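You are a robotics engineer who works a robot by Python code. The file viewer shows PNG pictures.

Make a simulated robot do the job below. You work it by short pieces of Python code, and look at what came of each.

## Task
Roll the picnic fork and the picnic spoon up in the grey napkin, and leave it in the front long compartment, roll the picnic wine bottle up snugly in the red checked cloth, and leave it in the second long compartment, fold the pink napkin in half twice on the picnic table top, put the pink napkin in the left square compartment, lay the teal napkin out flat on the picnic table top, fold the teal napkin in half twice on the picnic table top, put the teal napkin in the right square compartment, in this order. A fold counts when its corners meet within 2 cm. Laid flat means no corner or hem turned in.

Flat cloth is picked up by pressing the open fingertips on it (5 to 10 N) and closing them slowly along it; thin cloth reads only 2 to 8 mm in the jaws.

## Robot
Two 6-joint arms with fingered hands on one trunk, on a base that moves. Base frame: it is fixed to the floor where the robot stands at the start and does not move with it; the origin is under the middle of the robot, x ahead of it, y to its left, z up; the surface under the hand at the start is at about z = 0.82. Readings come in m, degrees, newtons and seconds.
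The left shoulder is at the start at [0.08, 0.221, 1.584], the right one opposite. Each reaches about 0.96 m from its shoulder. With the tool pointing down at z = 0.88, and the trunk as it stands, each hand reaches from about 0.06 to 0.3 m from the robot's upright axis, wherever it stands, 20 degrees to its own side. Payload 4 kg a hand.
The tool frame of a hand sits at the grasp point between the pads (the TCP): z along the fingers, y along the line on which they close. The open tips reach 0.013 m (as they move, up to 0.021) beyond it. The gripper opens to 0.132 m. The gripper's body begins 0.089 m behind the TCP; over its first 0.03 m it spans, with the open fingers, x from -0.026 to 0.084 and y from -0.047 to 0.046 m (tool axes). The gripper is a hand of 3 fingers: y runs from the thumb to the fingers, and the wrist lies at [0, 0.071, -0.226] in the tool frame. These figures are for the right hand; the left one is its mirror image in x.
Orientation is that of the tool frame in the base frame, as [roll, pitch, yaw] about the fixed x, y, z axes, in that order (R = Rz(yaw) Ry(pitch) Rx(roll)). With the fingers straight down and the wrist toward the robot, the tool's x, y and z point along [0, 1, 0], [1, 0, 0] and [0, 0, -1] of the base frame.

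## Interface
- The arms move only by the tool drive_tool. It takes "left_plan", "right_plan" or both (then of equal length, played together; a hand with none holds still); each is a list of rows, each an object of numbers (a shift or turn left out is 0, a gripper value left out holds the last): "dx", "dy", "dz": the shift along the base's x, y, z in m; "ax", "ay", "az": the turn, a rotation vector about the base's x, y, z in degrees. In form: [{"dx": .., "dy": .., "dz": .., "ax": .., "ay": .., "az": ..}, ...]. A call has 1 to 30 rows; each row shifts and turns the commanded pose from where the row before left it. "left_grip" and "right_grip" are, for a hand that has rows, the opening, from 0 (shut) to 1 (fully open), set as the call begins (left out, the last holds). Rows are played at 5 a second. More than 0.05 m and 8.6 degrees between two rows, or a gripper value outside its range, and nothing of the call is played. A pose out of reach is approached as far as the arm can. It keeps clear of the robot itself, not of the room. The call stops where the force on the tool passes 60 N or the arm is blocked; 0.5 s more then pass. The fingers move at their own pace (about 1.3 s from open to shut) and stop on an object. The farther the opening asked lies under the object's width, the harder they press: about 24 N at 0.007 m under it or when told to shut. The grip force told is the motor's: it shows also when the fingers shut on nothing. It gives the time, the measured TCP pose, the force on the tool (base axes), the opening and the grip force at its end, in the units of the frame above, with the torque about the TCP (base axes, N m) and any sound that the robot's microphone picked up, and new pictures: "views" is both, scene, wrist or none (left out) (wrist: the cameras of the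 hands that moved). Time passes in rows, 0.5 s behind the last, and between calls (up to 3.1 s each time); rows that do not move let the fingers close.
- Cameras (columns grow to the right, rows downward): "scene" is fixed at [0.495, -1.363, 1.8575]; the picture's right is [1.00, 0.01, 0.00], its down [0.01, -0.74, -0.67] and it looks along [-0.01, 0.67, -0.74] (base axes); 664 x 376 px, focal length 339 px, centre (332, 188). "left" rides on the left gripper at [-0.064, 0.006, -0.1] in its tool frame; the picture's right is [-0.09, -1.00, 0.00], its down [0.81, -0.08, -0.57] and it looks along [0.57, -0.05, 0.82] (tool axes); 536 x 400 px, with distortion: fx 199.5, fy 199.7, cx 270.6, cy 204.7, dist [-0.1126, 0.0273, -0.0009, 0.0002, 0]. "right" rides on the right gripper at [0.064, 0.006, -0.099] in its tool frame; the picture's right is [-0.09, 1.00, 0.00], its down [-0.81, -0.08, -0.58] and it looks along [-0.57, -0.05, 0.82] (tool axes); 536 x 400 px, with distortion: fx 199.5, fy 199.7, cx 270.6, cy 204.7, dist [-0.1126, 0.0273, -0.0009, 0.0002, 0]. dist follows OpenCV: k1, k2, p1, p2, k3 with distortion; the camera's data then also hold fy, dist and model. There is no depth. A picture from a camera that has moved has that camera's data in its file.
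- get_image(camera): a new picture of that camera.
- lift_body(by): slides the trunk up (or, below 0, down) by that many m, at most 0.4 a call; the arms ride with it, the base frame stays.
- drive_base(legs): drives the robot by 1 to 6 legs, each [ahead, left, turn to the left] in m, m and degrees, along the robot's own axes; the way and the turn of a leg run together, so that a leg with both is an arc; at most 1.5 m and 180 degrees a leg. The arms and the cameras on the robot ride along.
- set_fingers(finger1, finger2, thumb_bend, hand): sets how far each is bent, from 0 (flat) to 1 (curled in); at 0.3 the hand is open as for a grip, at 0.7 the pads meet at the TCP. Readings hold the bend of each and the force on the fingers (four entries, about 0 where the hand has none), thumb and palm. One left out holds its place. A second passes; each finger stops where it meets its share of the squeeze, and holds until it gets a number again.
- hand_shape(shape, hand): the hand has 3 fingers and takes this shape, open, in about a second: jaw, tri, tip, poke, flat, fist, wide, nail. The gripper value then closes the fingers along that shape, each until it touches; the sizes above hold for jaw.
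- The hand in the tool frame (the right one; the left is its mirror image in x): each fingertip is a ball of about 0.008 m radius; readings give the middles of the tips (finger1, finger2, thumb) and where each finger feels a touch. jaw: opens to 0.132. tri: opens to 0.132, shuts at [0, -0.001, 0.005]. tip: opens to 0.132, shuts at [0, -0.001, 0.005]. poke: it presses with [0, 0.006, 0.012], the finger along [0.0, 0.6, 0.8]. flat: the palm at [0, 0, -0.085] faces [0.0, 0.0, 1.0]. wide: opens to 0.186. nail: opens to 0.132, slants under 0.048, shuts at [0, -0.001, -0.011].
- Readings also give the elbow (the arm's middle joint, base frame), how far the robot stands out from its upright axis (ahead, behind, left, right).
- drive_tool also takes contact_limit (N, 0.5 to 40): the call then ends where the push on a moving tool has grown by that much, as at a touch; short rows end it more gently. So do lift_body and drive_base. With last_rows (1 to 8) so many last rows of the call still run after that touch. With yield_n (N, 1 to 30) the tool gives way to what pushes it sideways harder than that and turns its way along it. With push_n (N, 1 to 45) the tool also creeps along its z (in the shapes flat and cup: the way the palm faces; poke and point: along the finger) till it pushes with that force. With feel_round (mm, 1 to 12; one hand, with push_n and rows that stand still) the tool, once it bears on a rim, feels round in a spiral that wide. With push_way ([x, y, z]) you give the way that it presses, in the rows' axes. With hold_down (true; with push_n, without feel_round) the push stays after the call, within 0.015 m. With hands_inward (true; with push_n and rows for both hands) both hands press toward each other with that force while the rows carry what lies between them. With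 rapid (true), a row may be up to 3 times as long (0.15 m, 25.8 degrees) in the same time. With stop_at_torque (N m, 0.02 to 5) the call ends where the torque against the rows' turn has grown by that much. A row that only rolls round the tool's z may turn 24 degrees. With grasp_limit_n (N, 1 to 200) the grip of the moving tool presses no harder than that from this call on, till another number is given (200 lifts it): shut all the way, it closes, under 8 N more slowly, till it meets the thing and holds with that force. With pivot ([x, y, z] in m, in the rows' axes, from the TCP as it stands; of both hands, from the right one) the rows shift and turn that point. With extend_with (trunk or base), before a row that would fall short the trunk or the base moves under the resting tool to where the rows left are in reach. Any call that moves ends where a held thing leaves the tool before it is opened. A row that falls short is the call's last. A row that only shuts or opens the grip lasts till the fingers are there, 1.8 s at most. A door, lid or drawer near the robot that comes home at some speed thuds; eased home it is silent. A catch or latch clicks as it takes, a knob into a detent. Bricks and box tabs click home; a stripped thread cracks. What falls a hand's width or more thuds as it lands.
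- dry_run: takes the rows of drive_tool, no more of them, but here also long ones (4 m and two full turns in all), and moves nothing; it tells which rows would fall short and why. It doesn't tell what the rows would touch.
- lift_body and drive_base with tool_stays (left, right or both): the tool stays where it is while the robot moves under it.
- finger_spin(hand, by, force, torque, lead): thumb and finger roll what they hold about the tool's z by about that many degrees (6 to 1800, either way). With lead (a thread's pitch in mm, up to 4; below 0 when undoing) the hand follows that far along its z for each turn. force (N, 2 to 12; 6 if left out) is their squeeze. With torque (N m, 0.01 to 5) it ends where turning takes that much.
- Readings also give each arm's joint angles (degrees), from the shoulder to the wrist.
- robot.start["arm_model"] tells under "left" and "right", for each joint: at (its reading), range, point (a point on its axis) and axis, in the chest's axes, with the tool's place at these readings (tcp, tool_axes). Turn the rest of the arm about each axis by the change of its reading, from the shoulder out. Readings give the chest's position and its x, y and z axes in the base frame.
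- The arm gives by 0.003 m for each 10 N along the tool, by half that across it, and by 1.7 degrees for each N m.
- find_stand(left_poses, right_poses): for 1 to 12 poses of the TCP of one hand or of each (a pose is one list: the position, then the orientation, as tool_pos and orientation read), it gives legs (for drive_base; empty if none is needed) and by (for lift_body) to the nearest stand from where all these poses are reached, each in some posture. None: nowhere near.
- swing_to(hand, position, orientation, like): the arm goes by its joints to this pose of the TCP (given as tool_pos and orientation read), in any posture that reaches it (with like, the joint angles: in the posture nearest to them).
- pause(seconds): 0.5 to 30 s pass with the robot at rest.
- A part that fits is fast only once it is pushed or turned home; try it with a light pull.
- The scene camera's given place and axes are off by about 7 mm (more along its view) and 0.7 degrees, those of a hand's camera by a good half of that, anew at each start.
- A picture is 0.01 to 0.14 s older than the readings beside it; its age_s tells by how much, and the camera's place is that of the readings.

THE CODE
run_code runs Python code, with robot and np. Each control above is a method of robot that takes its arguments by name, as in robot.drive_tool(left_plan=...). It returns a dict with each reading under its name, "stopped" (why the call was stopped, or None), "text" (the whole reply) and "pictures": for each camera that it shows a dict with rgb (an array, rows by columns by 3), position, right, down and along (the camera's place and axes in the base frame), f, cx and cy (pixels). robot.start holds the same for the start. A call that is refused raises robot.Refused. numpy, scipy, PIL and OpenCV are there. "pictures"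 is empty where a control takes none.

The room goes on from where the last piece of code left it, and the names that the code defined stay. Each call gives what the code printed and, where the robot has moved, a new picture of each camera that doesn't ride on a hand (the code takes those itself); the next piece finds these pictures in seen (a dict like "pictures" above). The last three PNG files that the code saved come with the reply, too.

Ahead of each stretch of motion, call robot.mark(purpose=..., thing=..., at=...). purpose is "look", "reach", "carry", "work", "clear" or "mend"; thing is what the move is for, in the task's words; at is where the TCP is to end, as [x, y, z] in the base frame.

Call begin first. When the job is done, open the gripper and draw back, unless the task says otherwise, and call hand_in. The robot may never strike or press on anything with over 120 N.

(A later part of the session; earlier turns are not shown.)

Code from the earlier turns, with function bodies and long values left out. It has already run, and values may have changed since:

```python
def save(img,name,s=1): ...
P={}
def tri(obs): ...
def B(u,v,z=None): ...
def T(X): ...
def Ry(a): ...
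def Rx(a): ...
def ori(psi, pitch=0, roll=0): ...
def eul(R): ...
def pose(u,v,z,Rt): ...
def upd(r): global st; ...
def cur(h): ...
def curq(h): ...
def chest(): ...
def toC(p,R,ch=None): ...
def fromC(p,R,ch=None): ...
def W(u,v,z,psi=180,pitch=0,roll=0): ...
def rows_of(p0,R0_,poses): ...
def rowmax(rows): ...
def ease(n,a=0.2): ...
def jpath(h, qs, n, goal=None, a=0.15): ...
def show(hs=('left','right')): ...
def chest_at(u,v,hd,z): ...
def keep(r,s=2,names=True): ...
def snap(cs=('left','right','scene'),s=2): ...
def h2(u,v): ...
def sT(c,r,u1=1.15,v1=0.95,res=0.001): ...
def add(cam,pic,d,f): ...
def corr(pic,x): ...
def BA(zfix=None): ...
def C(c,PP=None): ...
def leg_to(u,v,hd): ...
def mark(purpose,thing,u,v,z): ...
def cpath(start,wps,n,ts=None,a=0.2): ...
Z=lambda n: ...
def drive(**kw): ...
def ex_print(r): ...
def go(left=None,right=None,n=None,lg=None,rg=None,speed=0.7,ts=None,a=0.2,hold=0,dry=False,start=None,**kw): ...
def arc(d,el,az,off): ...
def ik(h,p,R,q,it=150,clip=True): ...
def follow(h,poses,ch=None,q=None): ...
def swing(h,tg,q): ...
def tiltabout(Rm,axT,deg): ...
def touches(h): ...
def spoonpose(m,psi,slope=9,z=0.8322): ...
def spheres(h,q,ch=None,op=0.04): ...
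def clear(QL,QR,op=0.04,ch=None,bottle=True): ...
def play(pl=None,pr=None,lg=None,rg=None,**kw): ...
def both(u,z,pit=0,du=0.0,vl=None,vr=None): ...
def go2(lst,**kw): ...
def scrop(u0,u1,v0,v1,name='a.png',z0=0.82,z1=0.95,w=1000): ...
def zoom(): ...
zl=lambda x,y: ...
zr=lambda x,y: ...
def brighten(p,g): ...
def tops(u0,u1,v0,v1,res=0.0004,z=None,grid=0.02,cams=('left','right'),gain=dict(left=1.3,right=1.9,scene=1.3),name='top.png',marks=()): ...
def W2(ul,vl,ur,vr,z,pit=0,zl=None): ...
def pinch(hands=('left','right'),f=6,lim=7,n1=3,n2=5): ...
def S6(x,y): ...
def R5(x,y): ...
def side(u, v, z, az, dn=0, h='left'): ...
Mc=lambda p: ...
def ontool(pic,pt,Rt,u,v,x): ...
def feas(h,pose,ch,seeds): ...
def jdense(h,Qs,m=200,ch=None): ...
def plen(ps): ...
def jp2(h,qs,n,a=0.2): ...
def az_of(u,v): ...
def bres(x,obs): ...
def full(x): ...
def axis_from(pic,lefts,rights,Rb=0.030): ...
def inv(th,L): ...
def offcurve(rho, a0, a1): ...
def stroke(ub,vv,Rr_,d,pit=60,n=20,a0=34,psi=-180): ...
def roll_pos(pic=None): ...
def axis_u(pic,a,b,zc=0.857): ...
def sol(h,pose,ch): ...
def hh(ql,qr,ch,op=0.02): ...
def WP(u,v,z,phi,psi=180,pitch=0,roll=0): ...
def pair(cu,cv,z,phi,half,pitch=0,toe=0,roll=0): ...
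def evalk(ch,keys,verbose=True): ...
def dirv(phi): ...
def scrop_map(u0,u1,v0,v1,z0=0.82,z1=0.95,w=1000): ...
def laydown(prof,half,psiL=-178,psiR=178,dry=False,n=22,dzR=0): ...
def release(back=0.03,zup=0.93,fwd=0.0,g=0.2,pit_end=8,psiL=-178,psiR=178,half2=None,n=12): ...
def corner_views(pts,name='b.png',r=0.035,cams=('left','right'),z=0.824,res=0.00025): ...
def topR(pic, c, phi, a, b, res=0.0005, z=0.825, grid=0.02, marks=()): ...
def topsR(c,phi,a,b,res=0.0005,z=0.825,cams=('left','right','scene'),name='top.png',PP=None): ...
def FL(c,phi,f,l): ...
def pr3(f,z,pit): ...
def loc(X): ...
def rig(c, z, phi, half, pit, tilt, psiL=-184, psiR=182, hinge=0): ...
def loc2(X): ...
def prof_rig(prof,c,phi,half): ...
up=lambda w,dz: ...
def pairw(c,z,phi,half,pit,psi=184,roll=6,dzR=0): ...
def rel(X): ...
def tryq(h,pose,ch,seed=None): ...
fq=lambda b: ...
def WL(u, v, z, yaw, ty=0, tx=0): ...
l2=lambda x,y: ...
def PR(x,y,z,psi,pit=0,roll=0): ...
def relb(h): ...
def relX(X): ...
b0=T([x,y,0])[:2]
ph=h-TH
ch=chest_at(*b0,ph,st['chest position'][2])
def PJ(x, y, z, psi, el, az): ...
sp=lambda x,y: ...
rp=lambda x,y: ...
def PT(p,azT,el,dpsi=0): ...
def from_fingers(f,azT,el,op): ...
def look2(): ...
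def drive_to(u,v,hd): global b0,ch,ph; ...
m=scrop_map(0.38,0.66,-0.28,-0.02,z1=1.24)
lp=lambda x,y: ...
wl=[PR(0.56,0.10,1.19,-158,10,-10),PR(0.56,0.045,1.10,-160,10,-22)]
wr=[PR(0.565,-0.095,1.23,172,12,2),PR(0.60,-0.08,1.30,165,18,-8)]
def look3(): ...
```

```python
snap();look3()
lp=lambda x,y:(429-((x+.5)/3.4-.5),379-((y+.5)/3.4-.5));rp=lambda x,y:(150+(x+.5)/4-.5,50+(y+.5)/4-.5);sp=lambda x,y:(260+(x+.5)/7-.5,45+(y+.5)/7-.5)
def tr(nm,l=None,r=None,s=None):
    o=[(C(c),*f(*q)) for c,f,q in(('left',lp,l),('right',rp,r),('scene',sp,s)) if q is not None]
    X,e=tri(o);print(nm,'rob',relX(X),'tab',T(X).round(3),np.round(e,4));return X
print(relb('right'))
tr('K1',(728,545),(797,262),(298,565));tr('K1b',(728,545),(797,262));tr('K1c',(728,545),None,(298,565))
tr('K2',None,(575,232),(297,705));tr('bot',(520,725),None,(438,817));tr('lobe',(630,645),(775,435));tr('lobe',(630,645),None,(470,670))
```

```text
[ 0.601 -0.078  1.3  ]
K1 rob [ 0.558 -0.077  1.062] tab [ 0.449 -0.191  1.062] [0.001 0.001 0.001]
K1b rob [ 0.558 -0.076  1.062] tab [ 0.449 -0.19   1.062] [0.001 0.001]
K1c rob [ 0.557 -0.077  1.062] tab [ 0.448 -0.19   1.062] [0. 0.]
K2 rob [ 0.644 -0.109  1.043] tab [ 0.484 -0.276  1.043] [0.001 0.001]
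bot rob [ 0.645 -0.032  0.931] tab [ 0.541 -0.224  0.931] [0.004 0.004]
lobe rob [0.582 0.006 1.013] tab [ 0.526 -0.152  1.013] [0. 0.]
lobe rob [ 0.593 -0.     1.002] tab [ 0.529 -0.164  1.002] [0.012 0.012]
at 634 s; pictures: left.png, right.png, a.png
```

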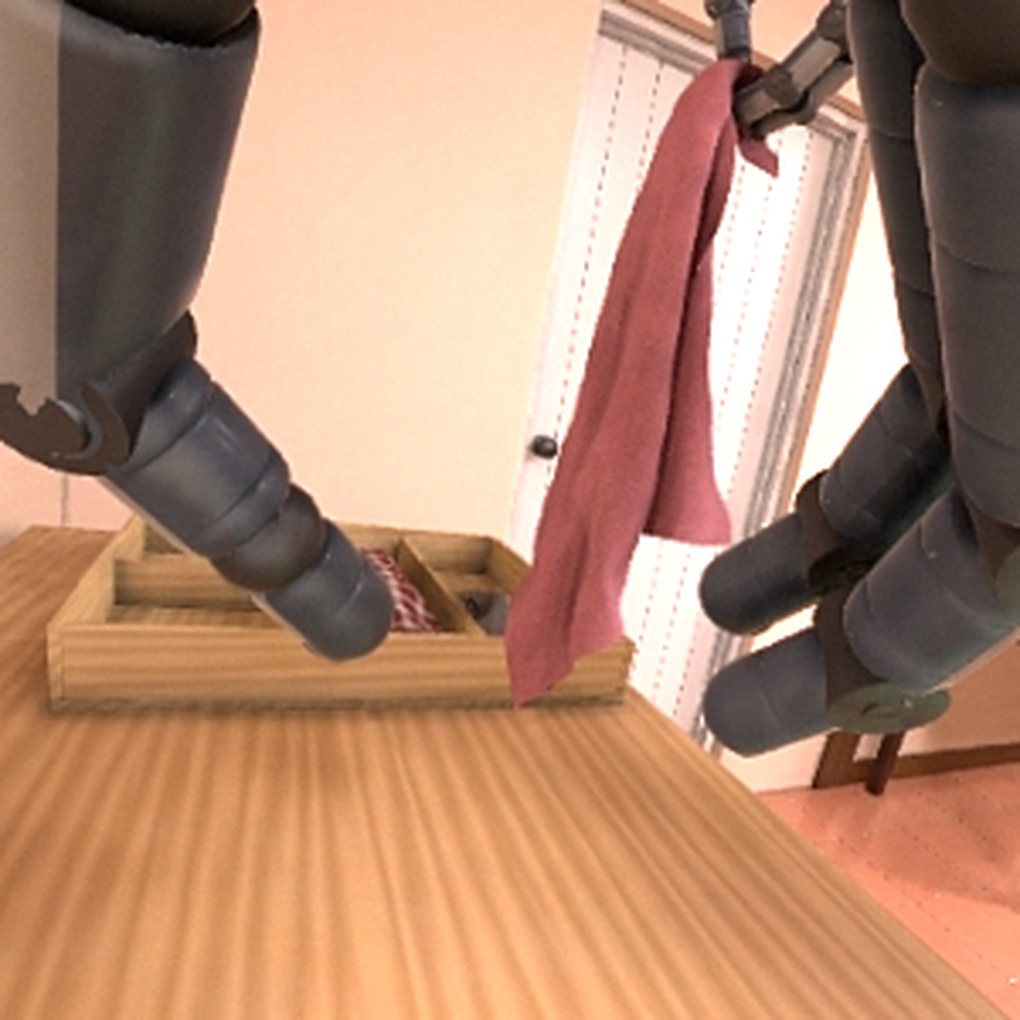

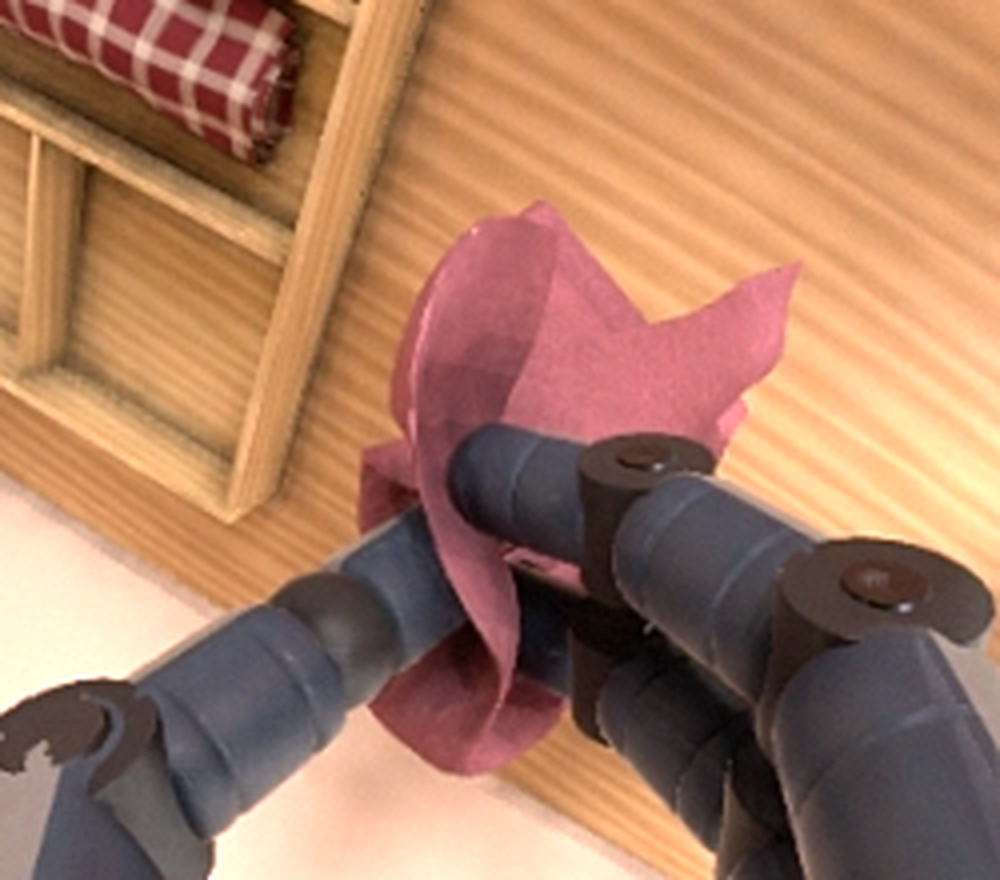

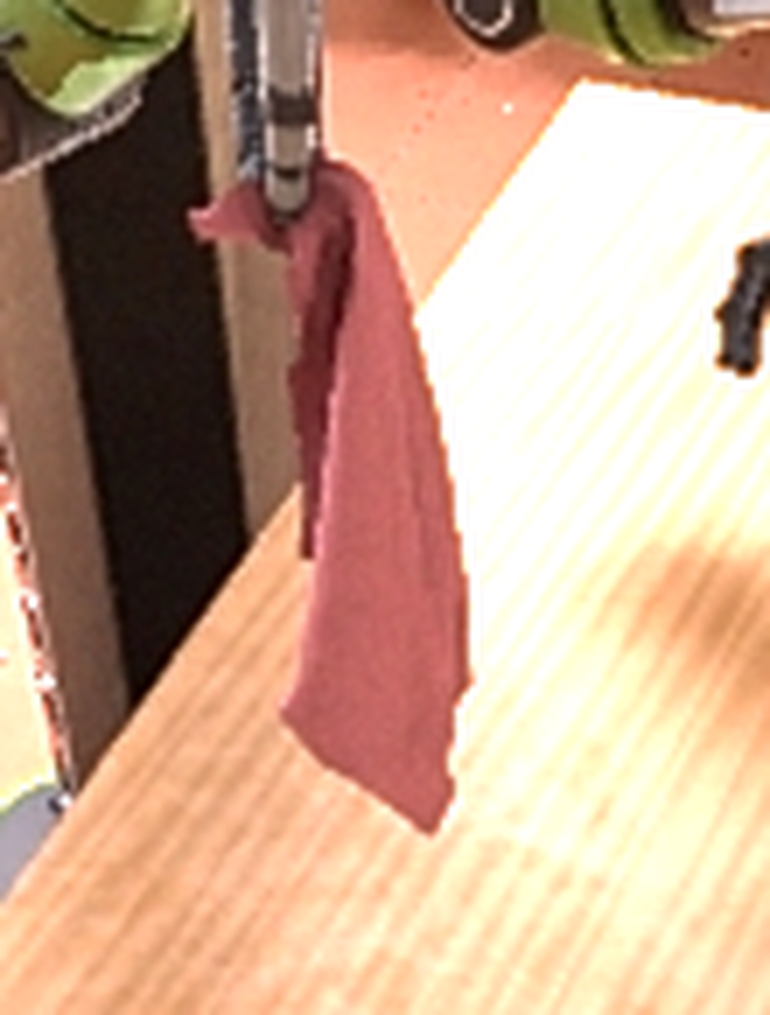

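```python
Rw=PJ(0.62,-0.02,1.30,108,30,10);Lw=PJ(0.50,0.10,1.125,-120,47,-30)
evalk(ch,[(Lw,Rw)])
mark('mend','pink napkin',*FL(b0,ph,0.50,0.10),1.125)
go([PJ(0.51,0.18,1.11,-140,43,-55),Lw],[PJ(0.61,-0.05,1.30,137,24,-5),Rw],n=16,rg=0,lg=0.42,a=0.3)
show();snap();look3()
```

```text
[-23, -15, 132, -37, -70, -82] [-31, 34, 109, -55, -112, -102] hh 0.057
left uvz [ 0.537 -0.029  1.125] z-ax [ 0.16 -0.71 -0.68] y-ax [-0.97 -0.23  0.  ] F [-0.3  0.4 -1. ] open 0.0545 grip 0.0 q [-23. -15. 132. -37. -71. -82.] ff [0.0, 0.1, 0.0, 0.1, 0.0, 0.1]
right uvz [ 0.531 -0.197  1.3  ] z-ax [ 0.4  -0.31 -0.86] y-ax [ 0.5   0.86 -0.07] F [-0.2  0.3  0.1] open 0.0 grip 18.4 q [ -31.   34.  109.  -55. -111. -102.] ff [0.1, 0.0, 0.0, 0.1, 0.1, 0.1]
t 637.8 stopped None base [0.126 0.27 ] -47.1 chest z 1.5291
at 639 s; pictures: scene, left.png, right.png, a.png
```

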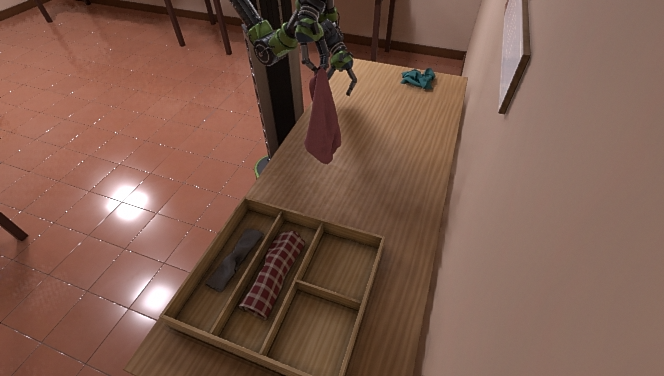

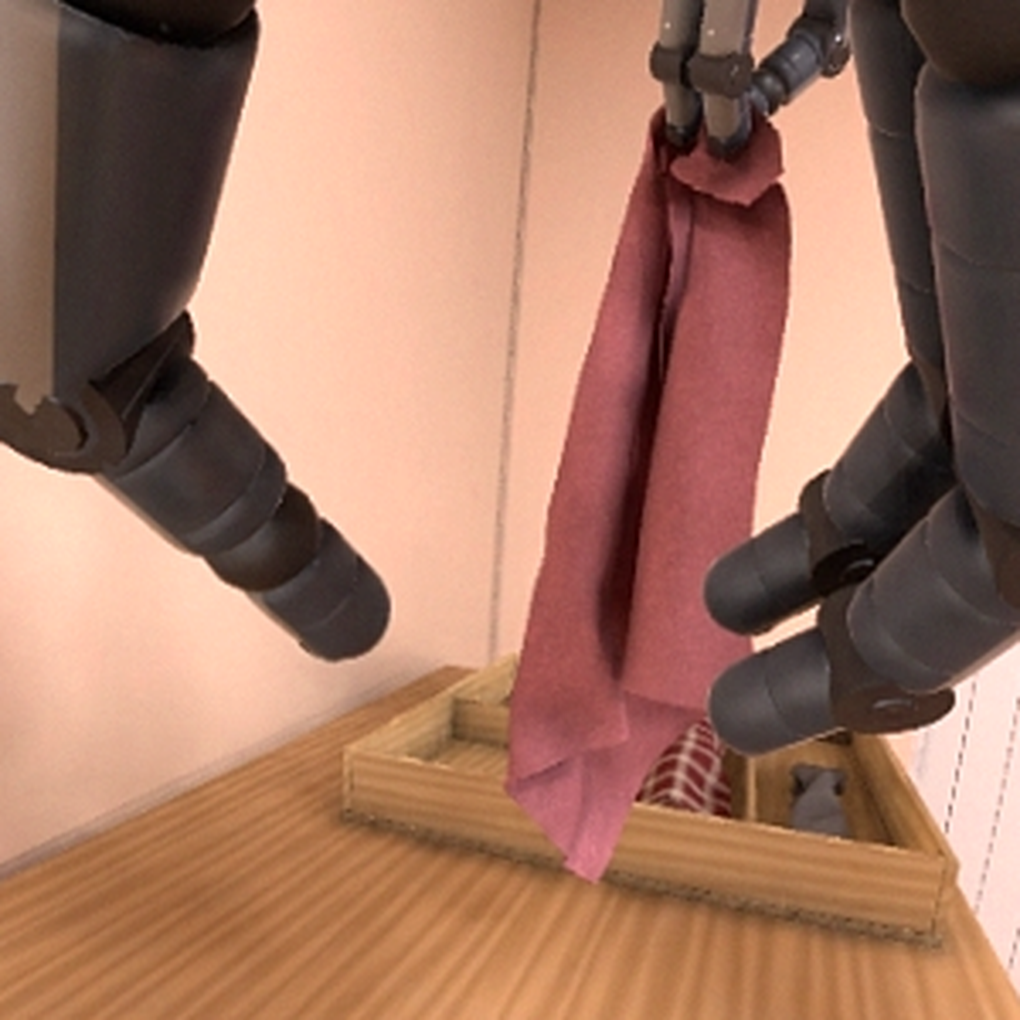

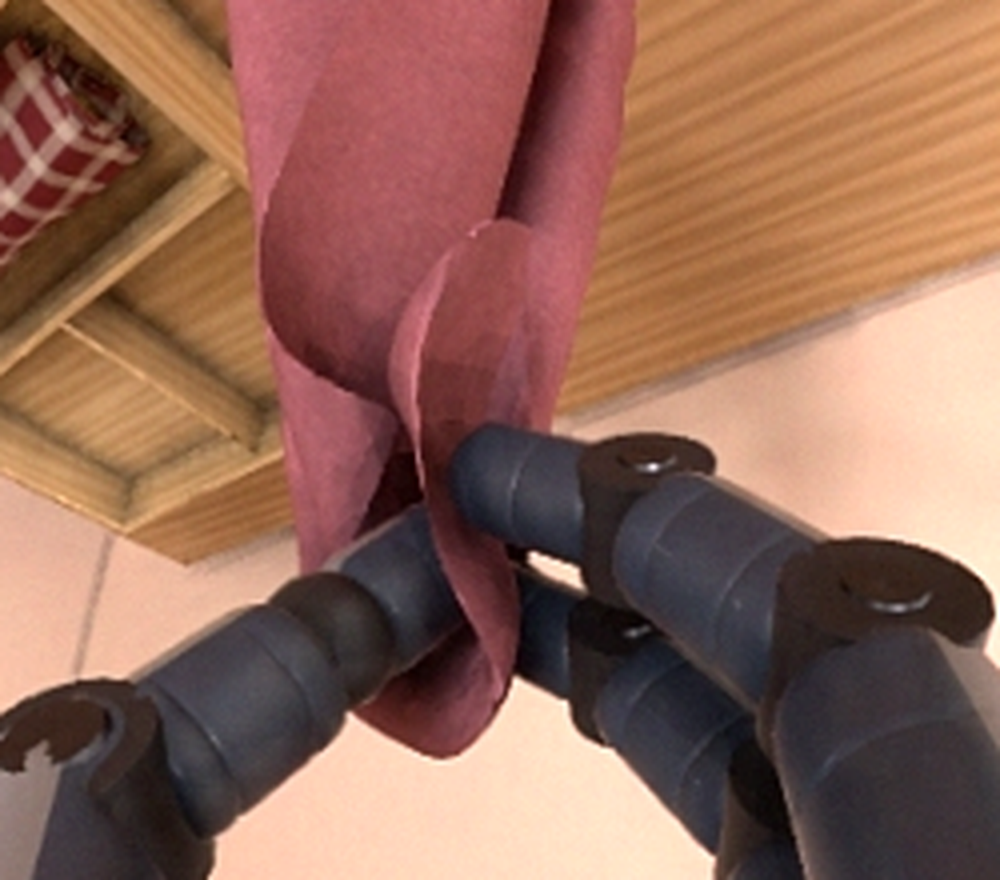

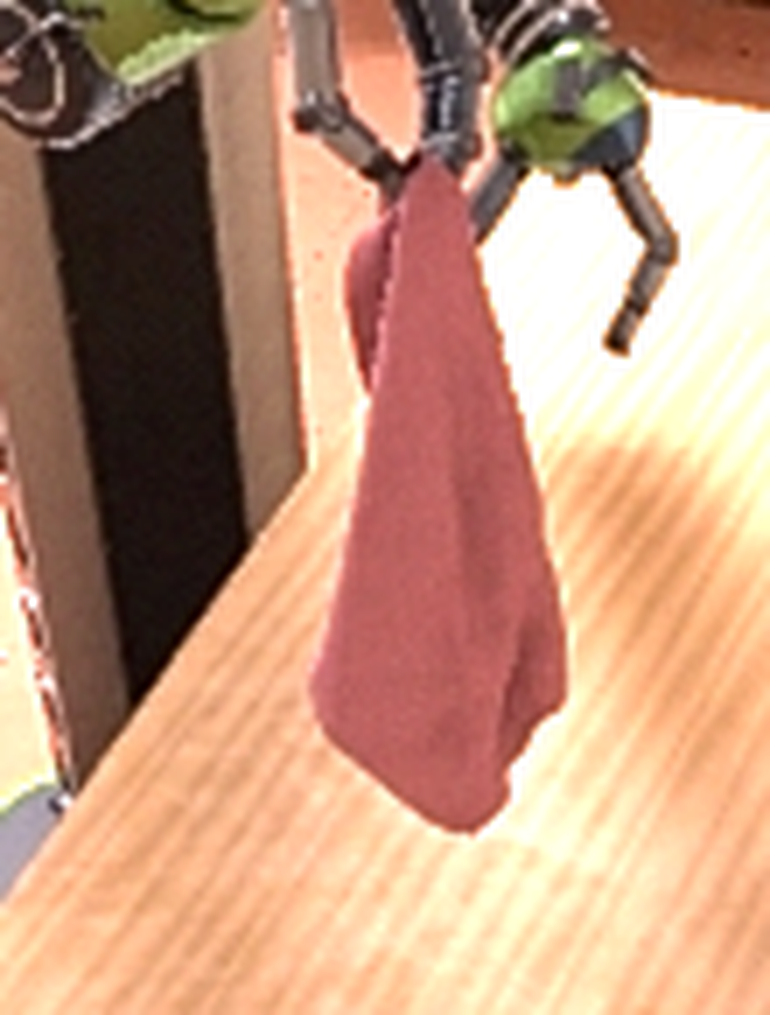

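```python
snap()
save(np.clip(P['right']['rgb'][0:240,150:400]*2.4,0,255).astype(np.uint8),'right.png',4)
save(np.clip(P['left']['rgb'][80:380,130:430][::-1,::-1]*1.9,0,255).astype(np.uint8),'left.png',3.4)
tops(0.42,0.66,-0.32,-0.08,res=0.0004,z=1.055,cams=('right',),name='top.png',gain=dict(right=2.4))
```

```text
at 641 s; pictures: right.png, left.png, top.png
```

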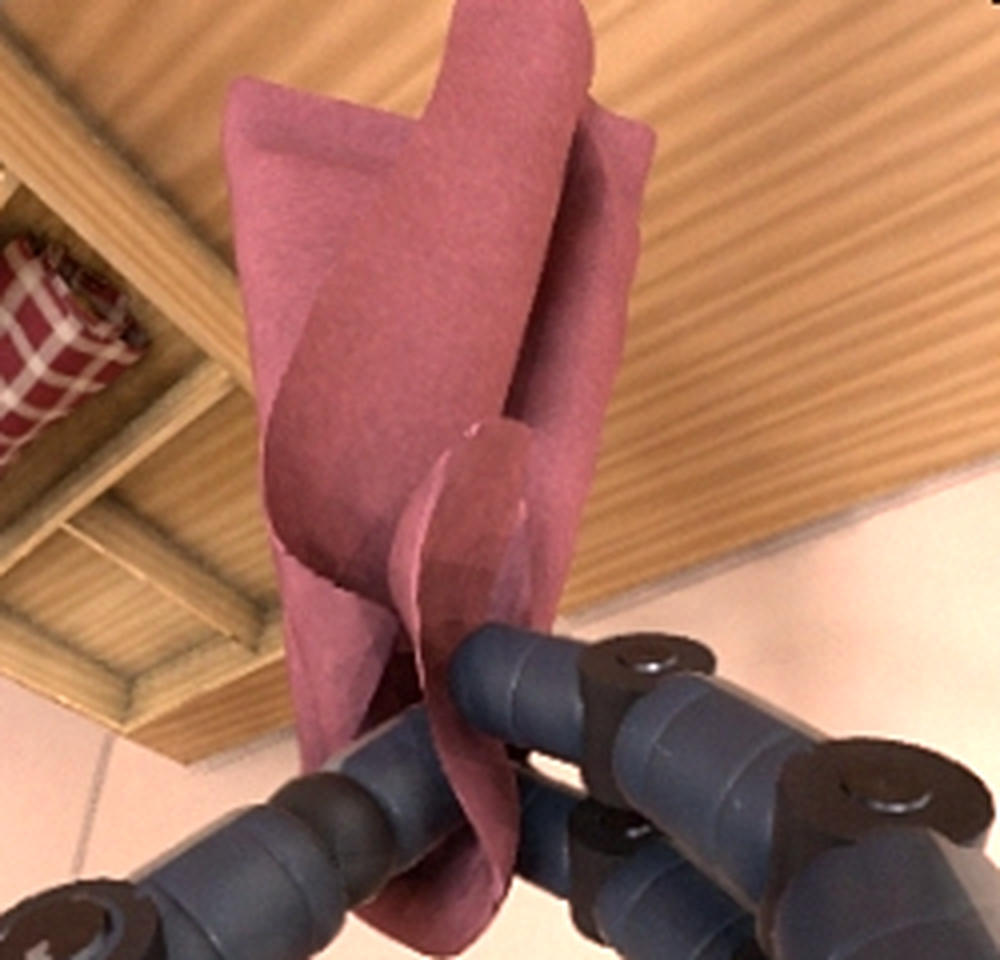

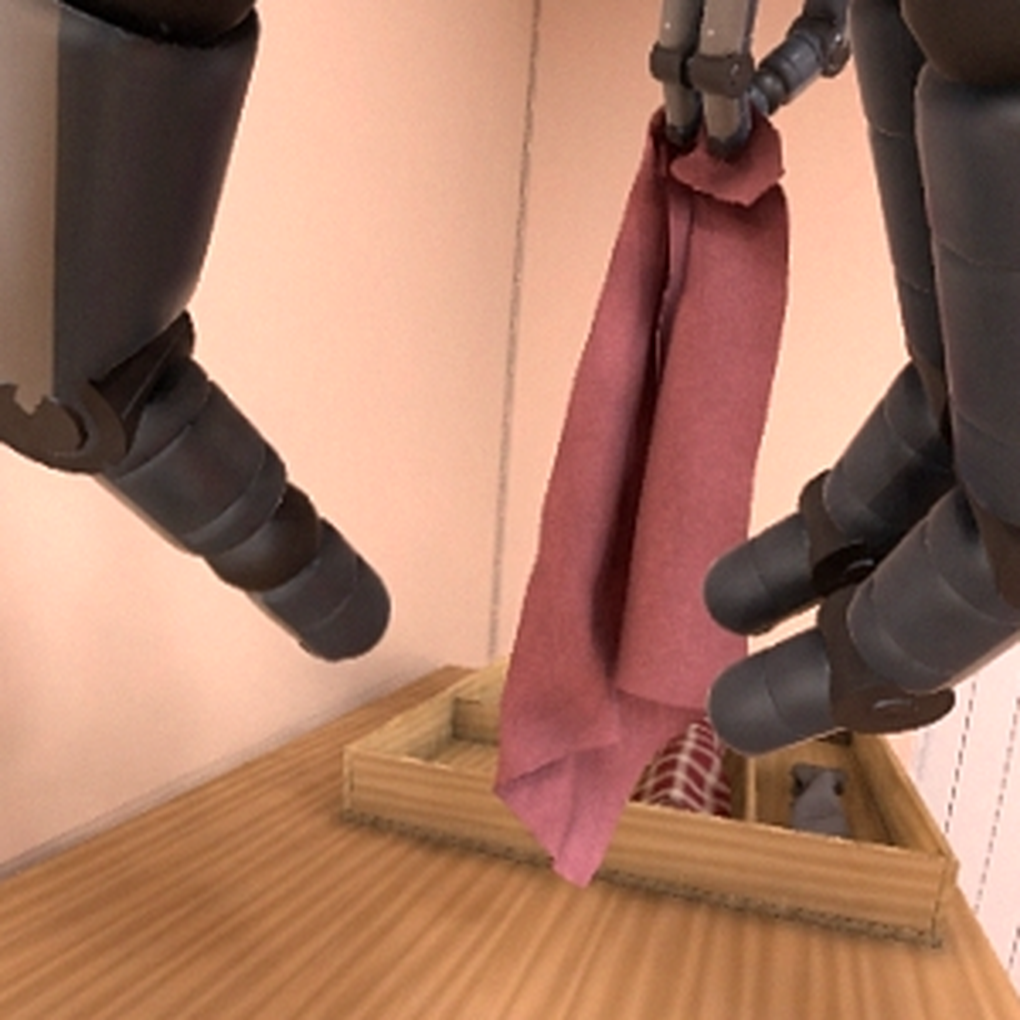

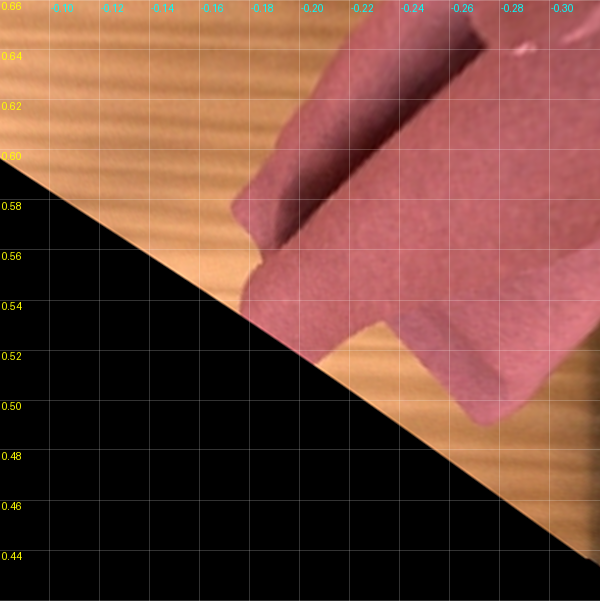

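```python
print(relX(B(0.497,-0.19,1.06)))
for Rp in((0.62,-0.02,1.30,108,30,10),(0.66,0.0,1.30,90,42,0),(0.68,0.03,1.32,80,50,-10)):
  for az,el in((0,50),(15,50),(15,65),(30,60)):
    Rw=PJ(*Rp);Lw=PJ(Rp[0]-0.015,Rp[1]+0.0,Rp[2]-0.225,az-90,el,az);print(Rp,az,el,end='');evalk(ch,[(Lw,Rw)])
```

```text
[ 0.59  -0.041  1.06 ]
(0.62, -0.02, 1.3, 108, 30, 10) 0 50     [-42, 14, 89, -61, -96, -40] [-31, 34, 109, -55, -112, -102] hh -0.009
(0.62, -0.02, 1.3, 108, 30, 10) 15 50     [-43, 22, 78, -62, -109, -30] [-31, 34, 109, -55, -112, -102] hh -0.014
(0.62, -0.02, 1.3, 108, 30, 10) 15 65     [-46, 19, 74, -71, -105, -15] [-31, 34, 109, -55, -112, -102] hh -0.012
(0.62, -0.02, 1.3, 108, 30, 10) 30 60     [-46, 29, 61, -64, -115, -8] X0.017 [-31, 34, 109, -55, -112, -102] hh -0.033
(0.66, 0.0, 1.3, 90, 42, 0) 0 50     [-37, 17, 85, -60, -91, -42] [-34, 36, 99, -61, -111, -77] hh 0.001
(0.66, 0.0, 1.3, 90, 42, 0) 15 50     [-39, 24, 74, -61, -104, -30] [-34, 36, 99, -61, -111, -77] hh -0.003
(0.66, 0.0, 1.3, 90, 42, 0) 15 65     [-42, 21, 70, -71, -100, -15] [-34, 36, 99, -61, -111, -77] hh 0.006
(0.66, 0.0, 1.3, 90, 42, 0) 30 60     [-42, 33, 56, -64, -113, -8] [-34, 36, 99, -61, -111, -77] hh -0.030
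(0.68, 0.03, 1.32, 80, 50, -10) 0 50     [-33, 17, 88, -59, -89, -47] [-38, 41, 88, -70, -113, -62] hh 0.003
(0.68, 0.03, 1.32, 80, 50, -10) 15 50     [-35, 24, 78, -62, -102, -35] [-38, 41, 88, -70, -113, -62] hh -0.003
(0.68, 0.03, 1.32, 80, 50, -10) 15 65     [-38, 21, 75, -71, -97, -20] [-38, 41, 88, -70, -113, -62] hh 0.012
(0.68, 0.03, 1.32, 80, 50, -10) 30 60     [-38, 31, 61, -67, -111, -14] [-38, 41, 88, -70, -113, -62] hh -0.026
at 641 s; pictures: none, as the robot has not moved
```

```python
q=curq('right');qs=[]
for psi,el in((85,48),(60,64),(35,73),(15,76)):
    q,e=ik('right',*toC(*PJ(0.64,-0.04,1.31,psi,el,18),ch),q,it=100);qs.append(q);print(q.round(),round(e,4),round(hh(curq('left'),q,ch),3))
for az in(-60,-45,-30,-15):
    ql=tryq('left',PJ(0.62,-0.02,1.08,az-90,47,az),ch,curq('left'));print(az,fq(ql),round(hh(ql[0],q,ch),3))
pr=jp2('right',qs,17,a=0.3);print(rowmax(rows_of(*cur('right'),pr)))
```

```text
[ -26.   29.  116.  -44. -113.  -73.] 0.0 0.089
[ -24.   23.  121.  -31. -112.  -41.] 0.0 0.109
[ -21.   19.  124.  -13. -109.  -15.] 0.0 0.134
[ -17.   17.  125.    3. -107.    2.] 0.0 0.152
-60 [-19, 7, 101, -9, -50, -111] 0.077
-45 [-25, 6, 103, -30, -57, -88] 0.064
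-30 [-31, 7, 100, -45, -69, -69] 0.051
-15 [-37, 11, 95, -54, -83, -56] 0.034
(np.float64(0.00671366065430196), np.float64(8.085805537516551))
at 641 s; pictures: none, as the robot has not moved
```

```python
mark('mend','pink napkin',*FL(b0,ph,0.64,-0.04),1.31)
play(None,pr,rg=0)
show(('right',));snap();look3()
save(np.clip(P['right']['rgb']*2.4,0,255).astype(np.uint8),'right.png',2)
```

```text
right uvz [ 0.528 -0.222  1.306] z-ax [ 0.85 -0.47 -0.24] y-ax [ 0.19 -0.17  0.97] F [-0.3 -0.1  0.4] open 0.0 grip 17.9 q [ -17.   17.  126.    2. -107.    3.] ff [0.1, 0.1, 0.0, 0.0, 0.0, 0.1]
t 645.1 stopped None base [0.126 0.27 ] -47.1 chest z 1.5306
at 647 s; pictures: scene, left.png, a.png, right.png
```

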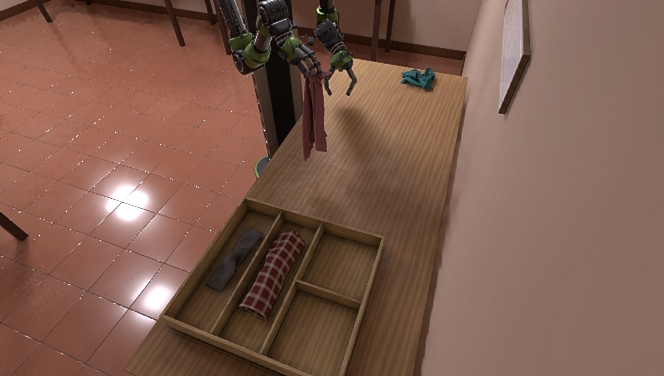

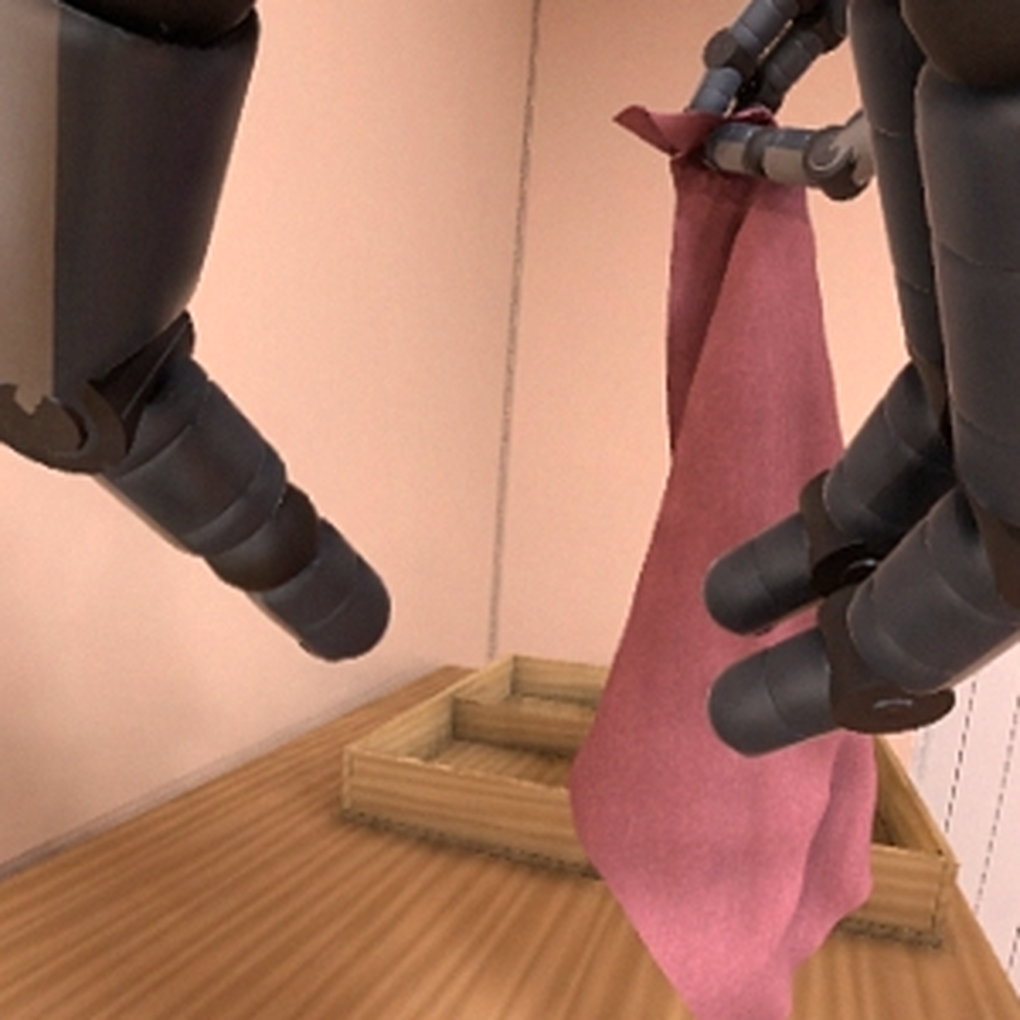

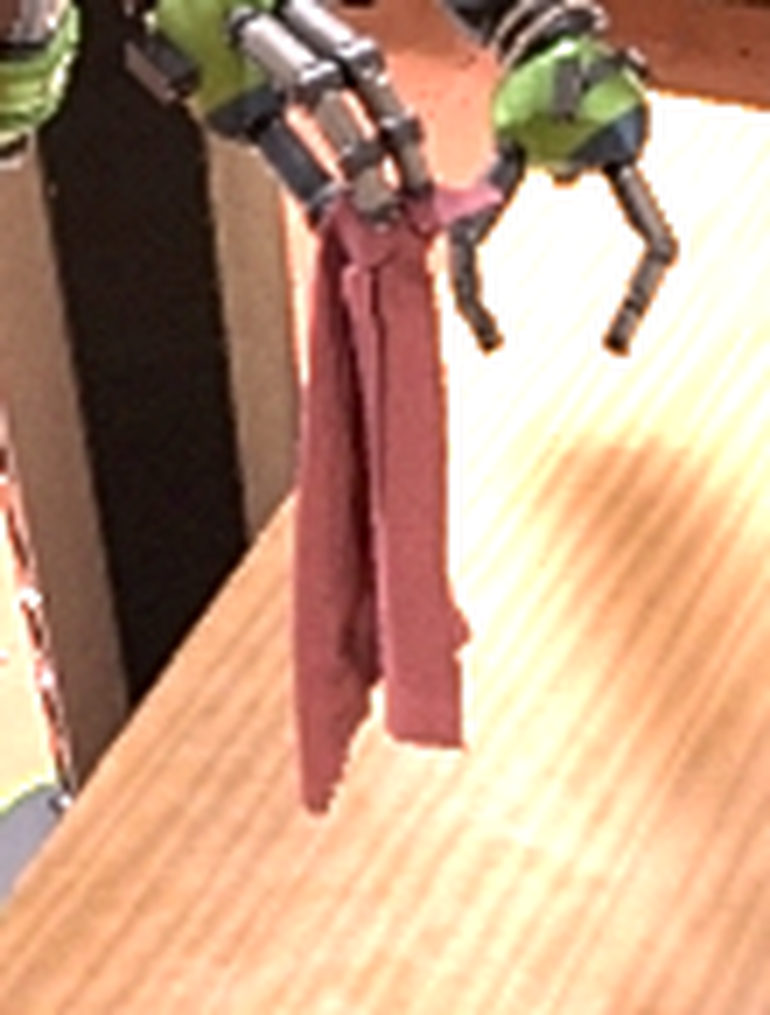

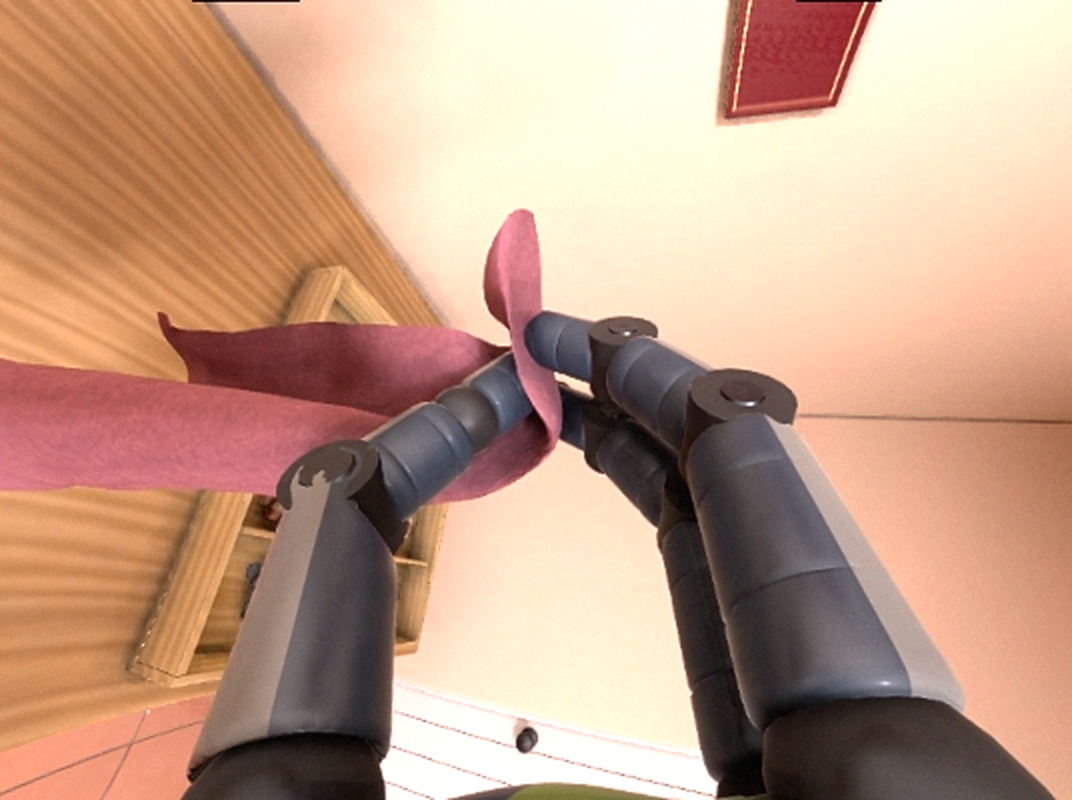

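```python
snap();look3()
save(np.clip(P['right']['rgb'][120:280,0:280]*2.4,0,255).astype(np.uint8),'right.png',4)
lp=lambda x,y:(429-((x+.5)/3.4-.5),379-((y+.5)/3.4-.5));rp=h2;sp=lambda x,y:(260+(x+.5)/7-.5,45+(y+.5)/7-.5)
tr('K2',(570,790),None,(470,635));tr('K2b',(570,790),None,(465,748));tr('K1',None,(160,315),(465,748));tr('K1b',None,(160,315),(470,635));print(relb('right'),relb('left'))
```

```text
K2 rob [0.617 0.009 1.028] tab [ 0.552 -0.176  1.028] [0.01 0.01]
K2b rob [ 0.67  -0.02   1.001] tab [ 0.567 -0.234  1.001] [0.007 0.007]
K1 rob [ 0.69  -0.022  1.023] tab [ 0.579 -0.251  1.023] [0.012 0.012]
K1b rob [ 0.665 -0.016  1.075] tab [ 0.567 -0.227  1.075] [0.005 0.005]
[ 0.634 -0.04   1.306] [0.499 0.098 1.125]
at 652 s; pictures: left.png, a.png, right.png
```

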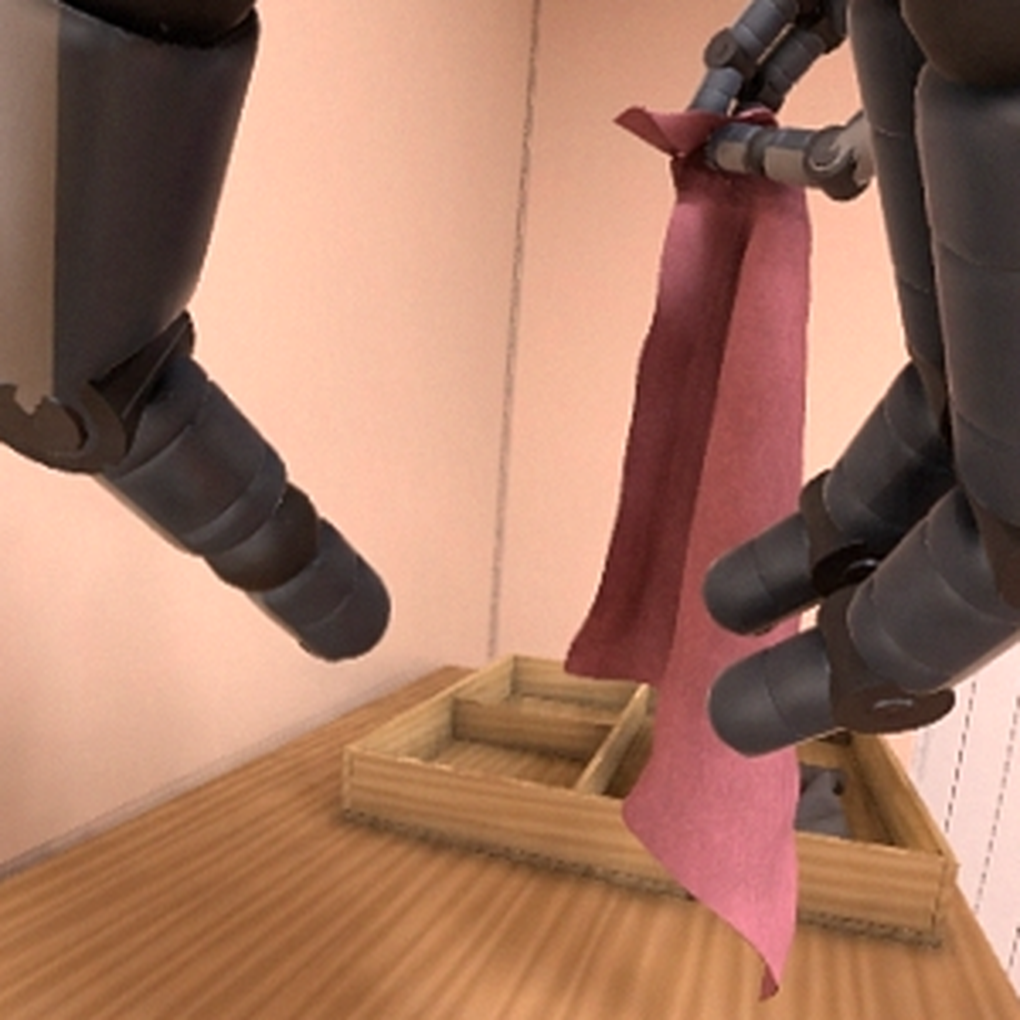

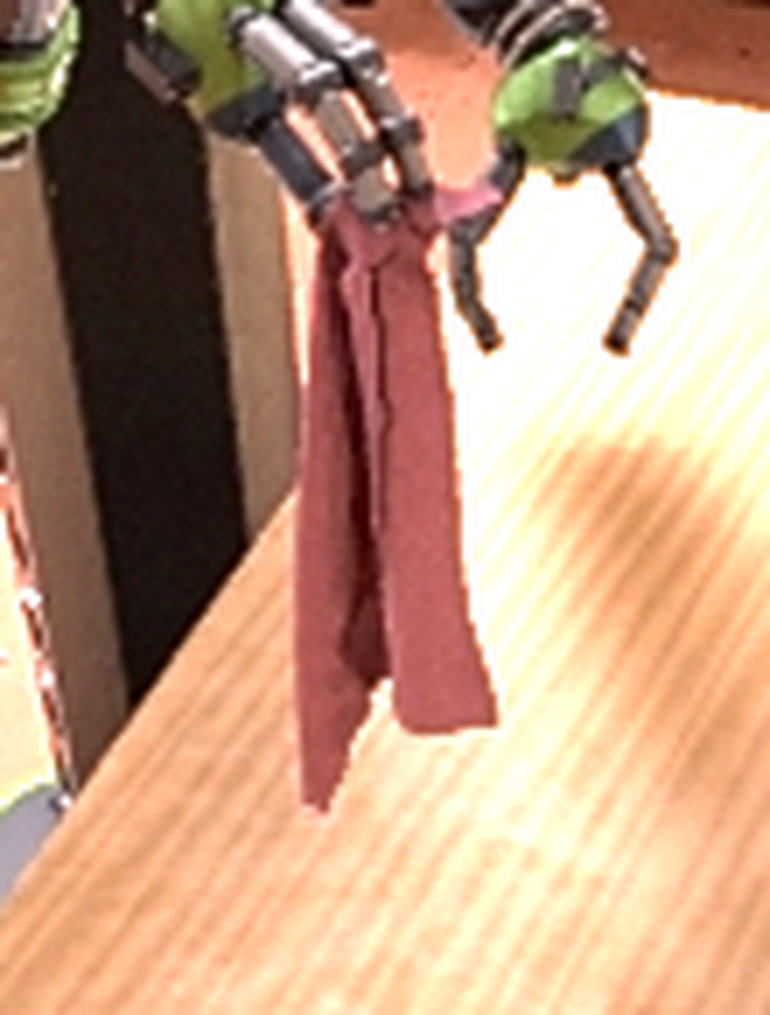

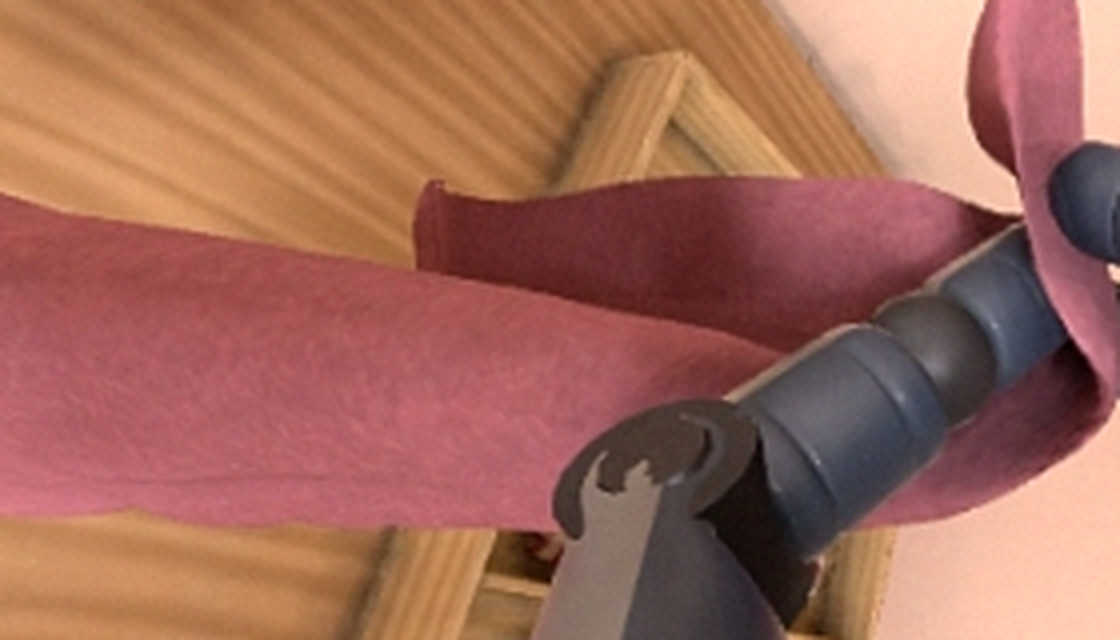

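```python
import inspect
look3()
```

```text
at 652 s; pictures: left.png, right.png, a.png
```

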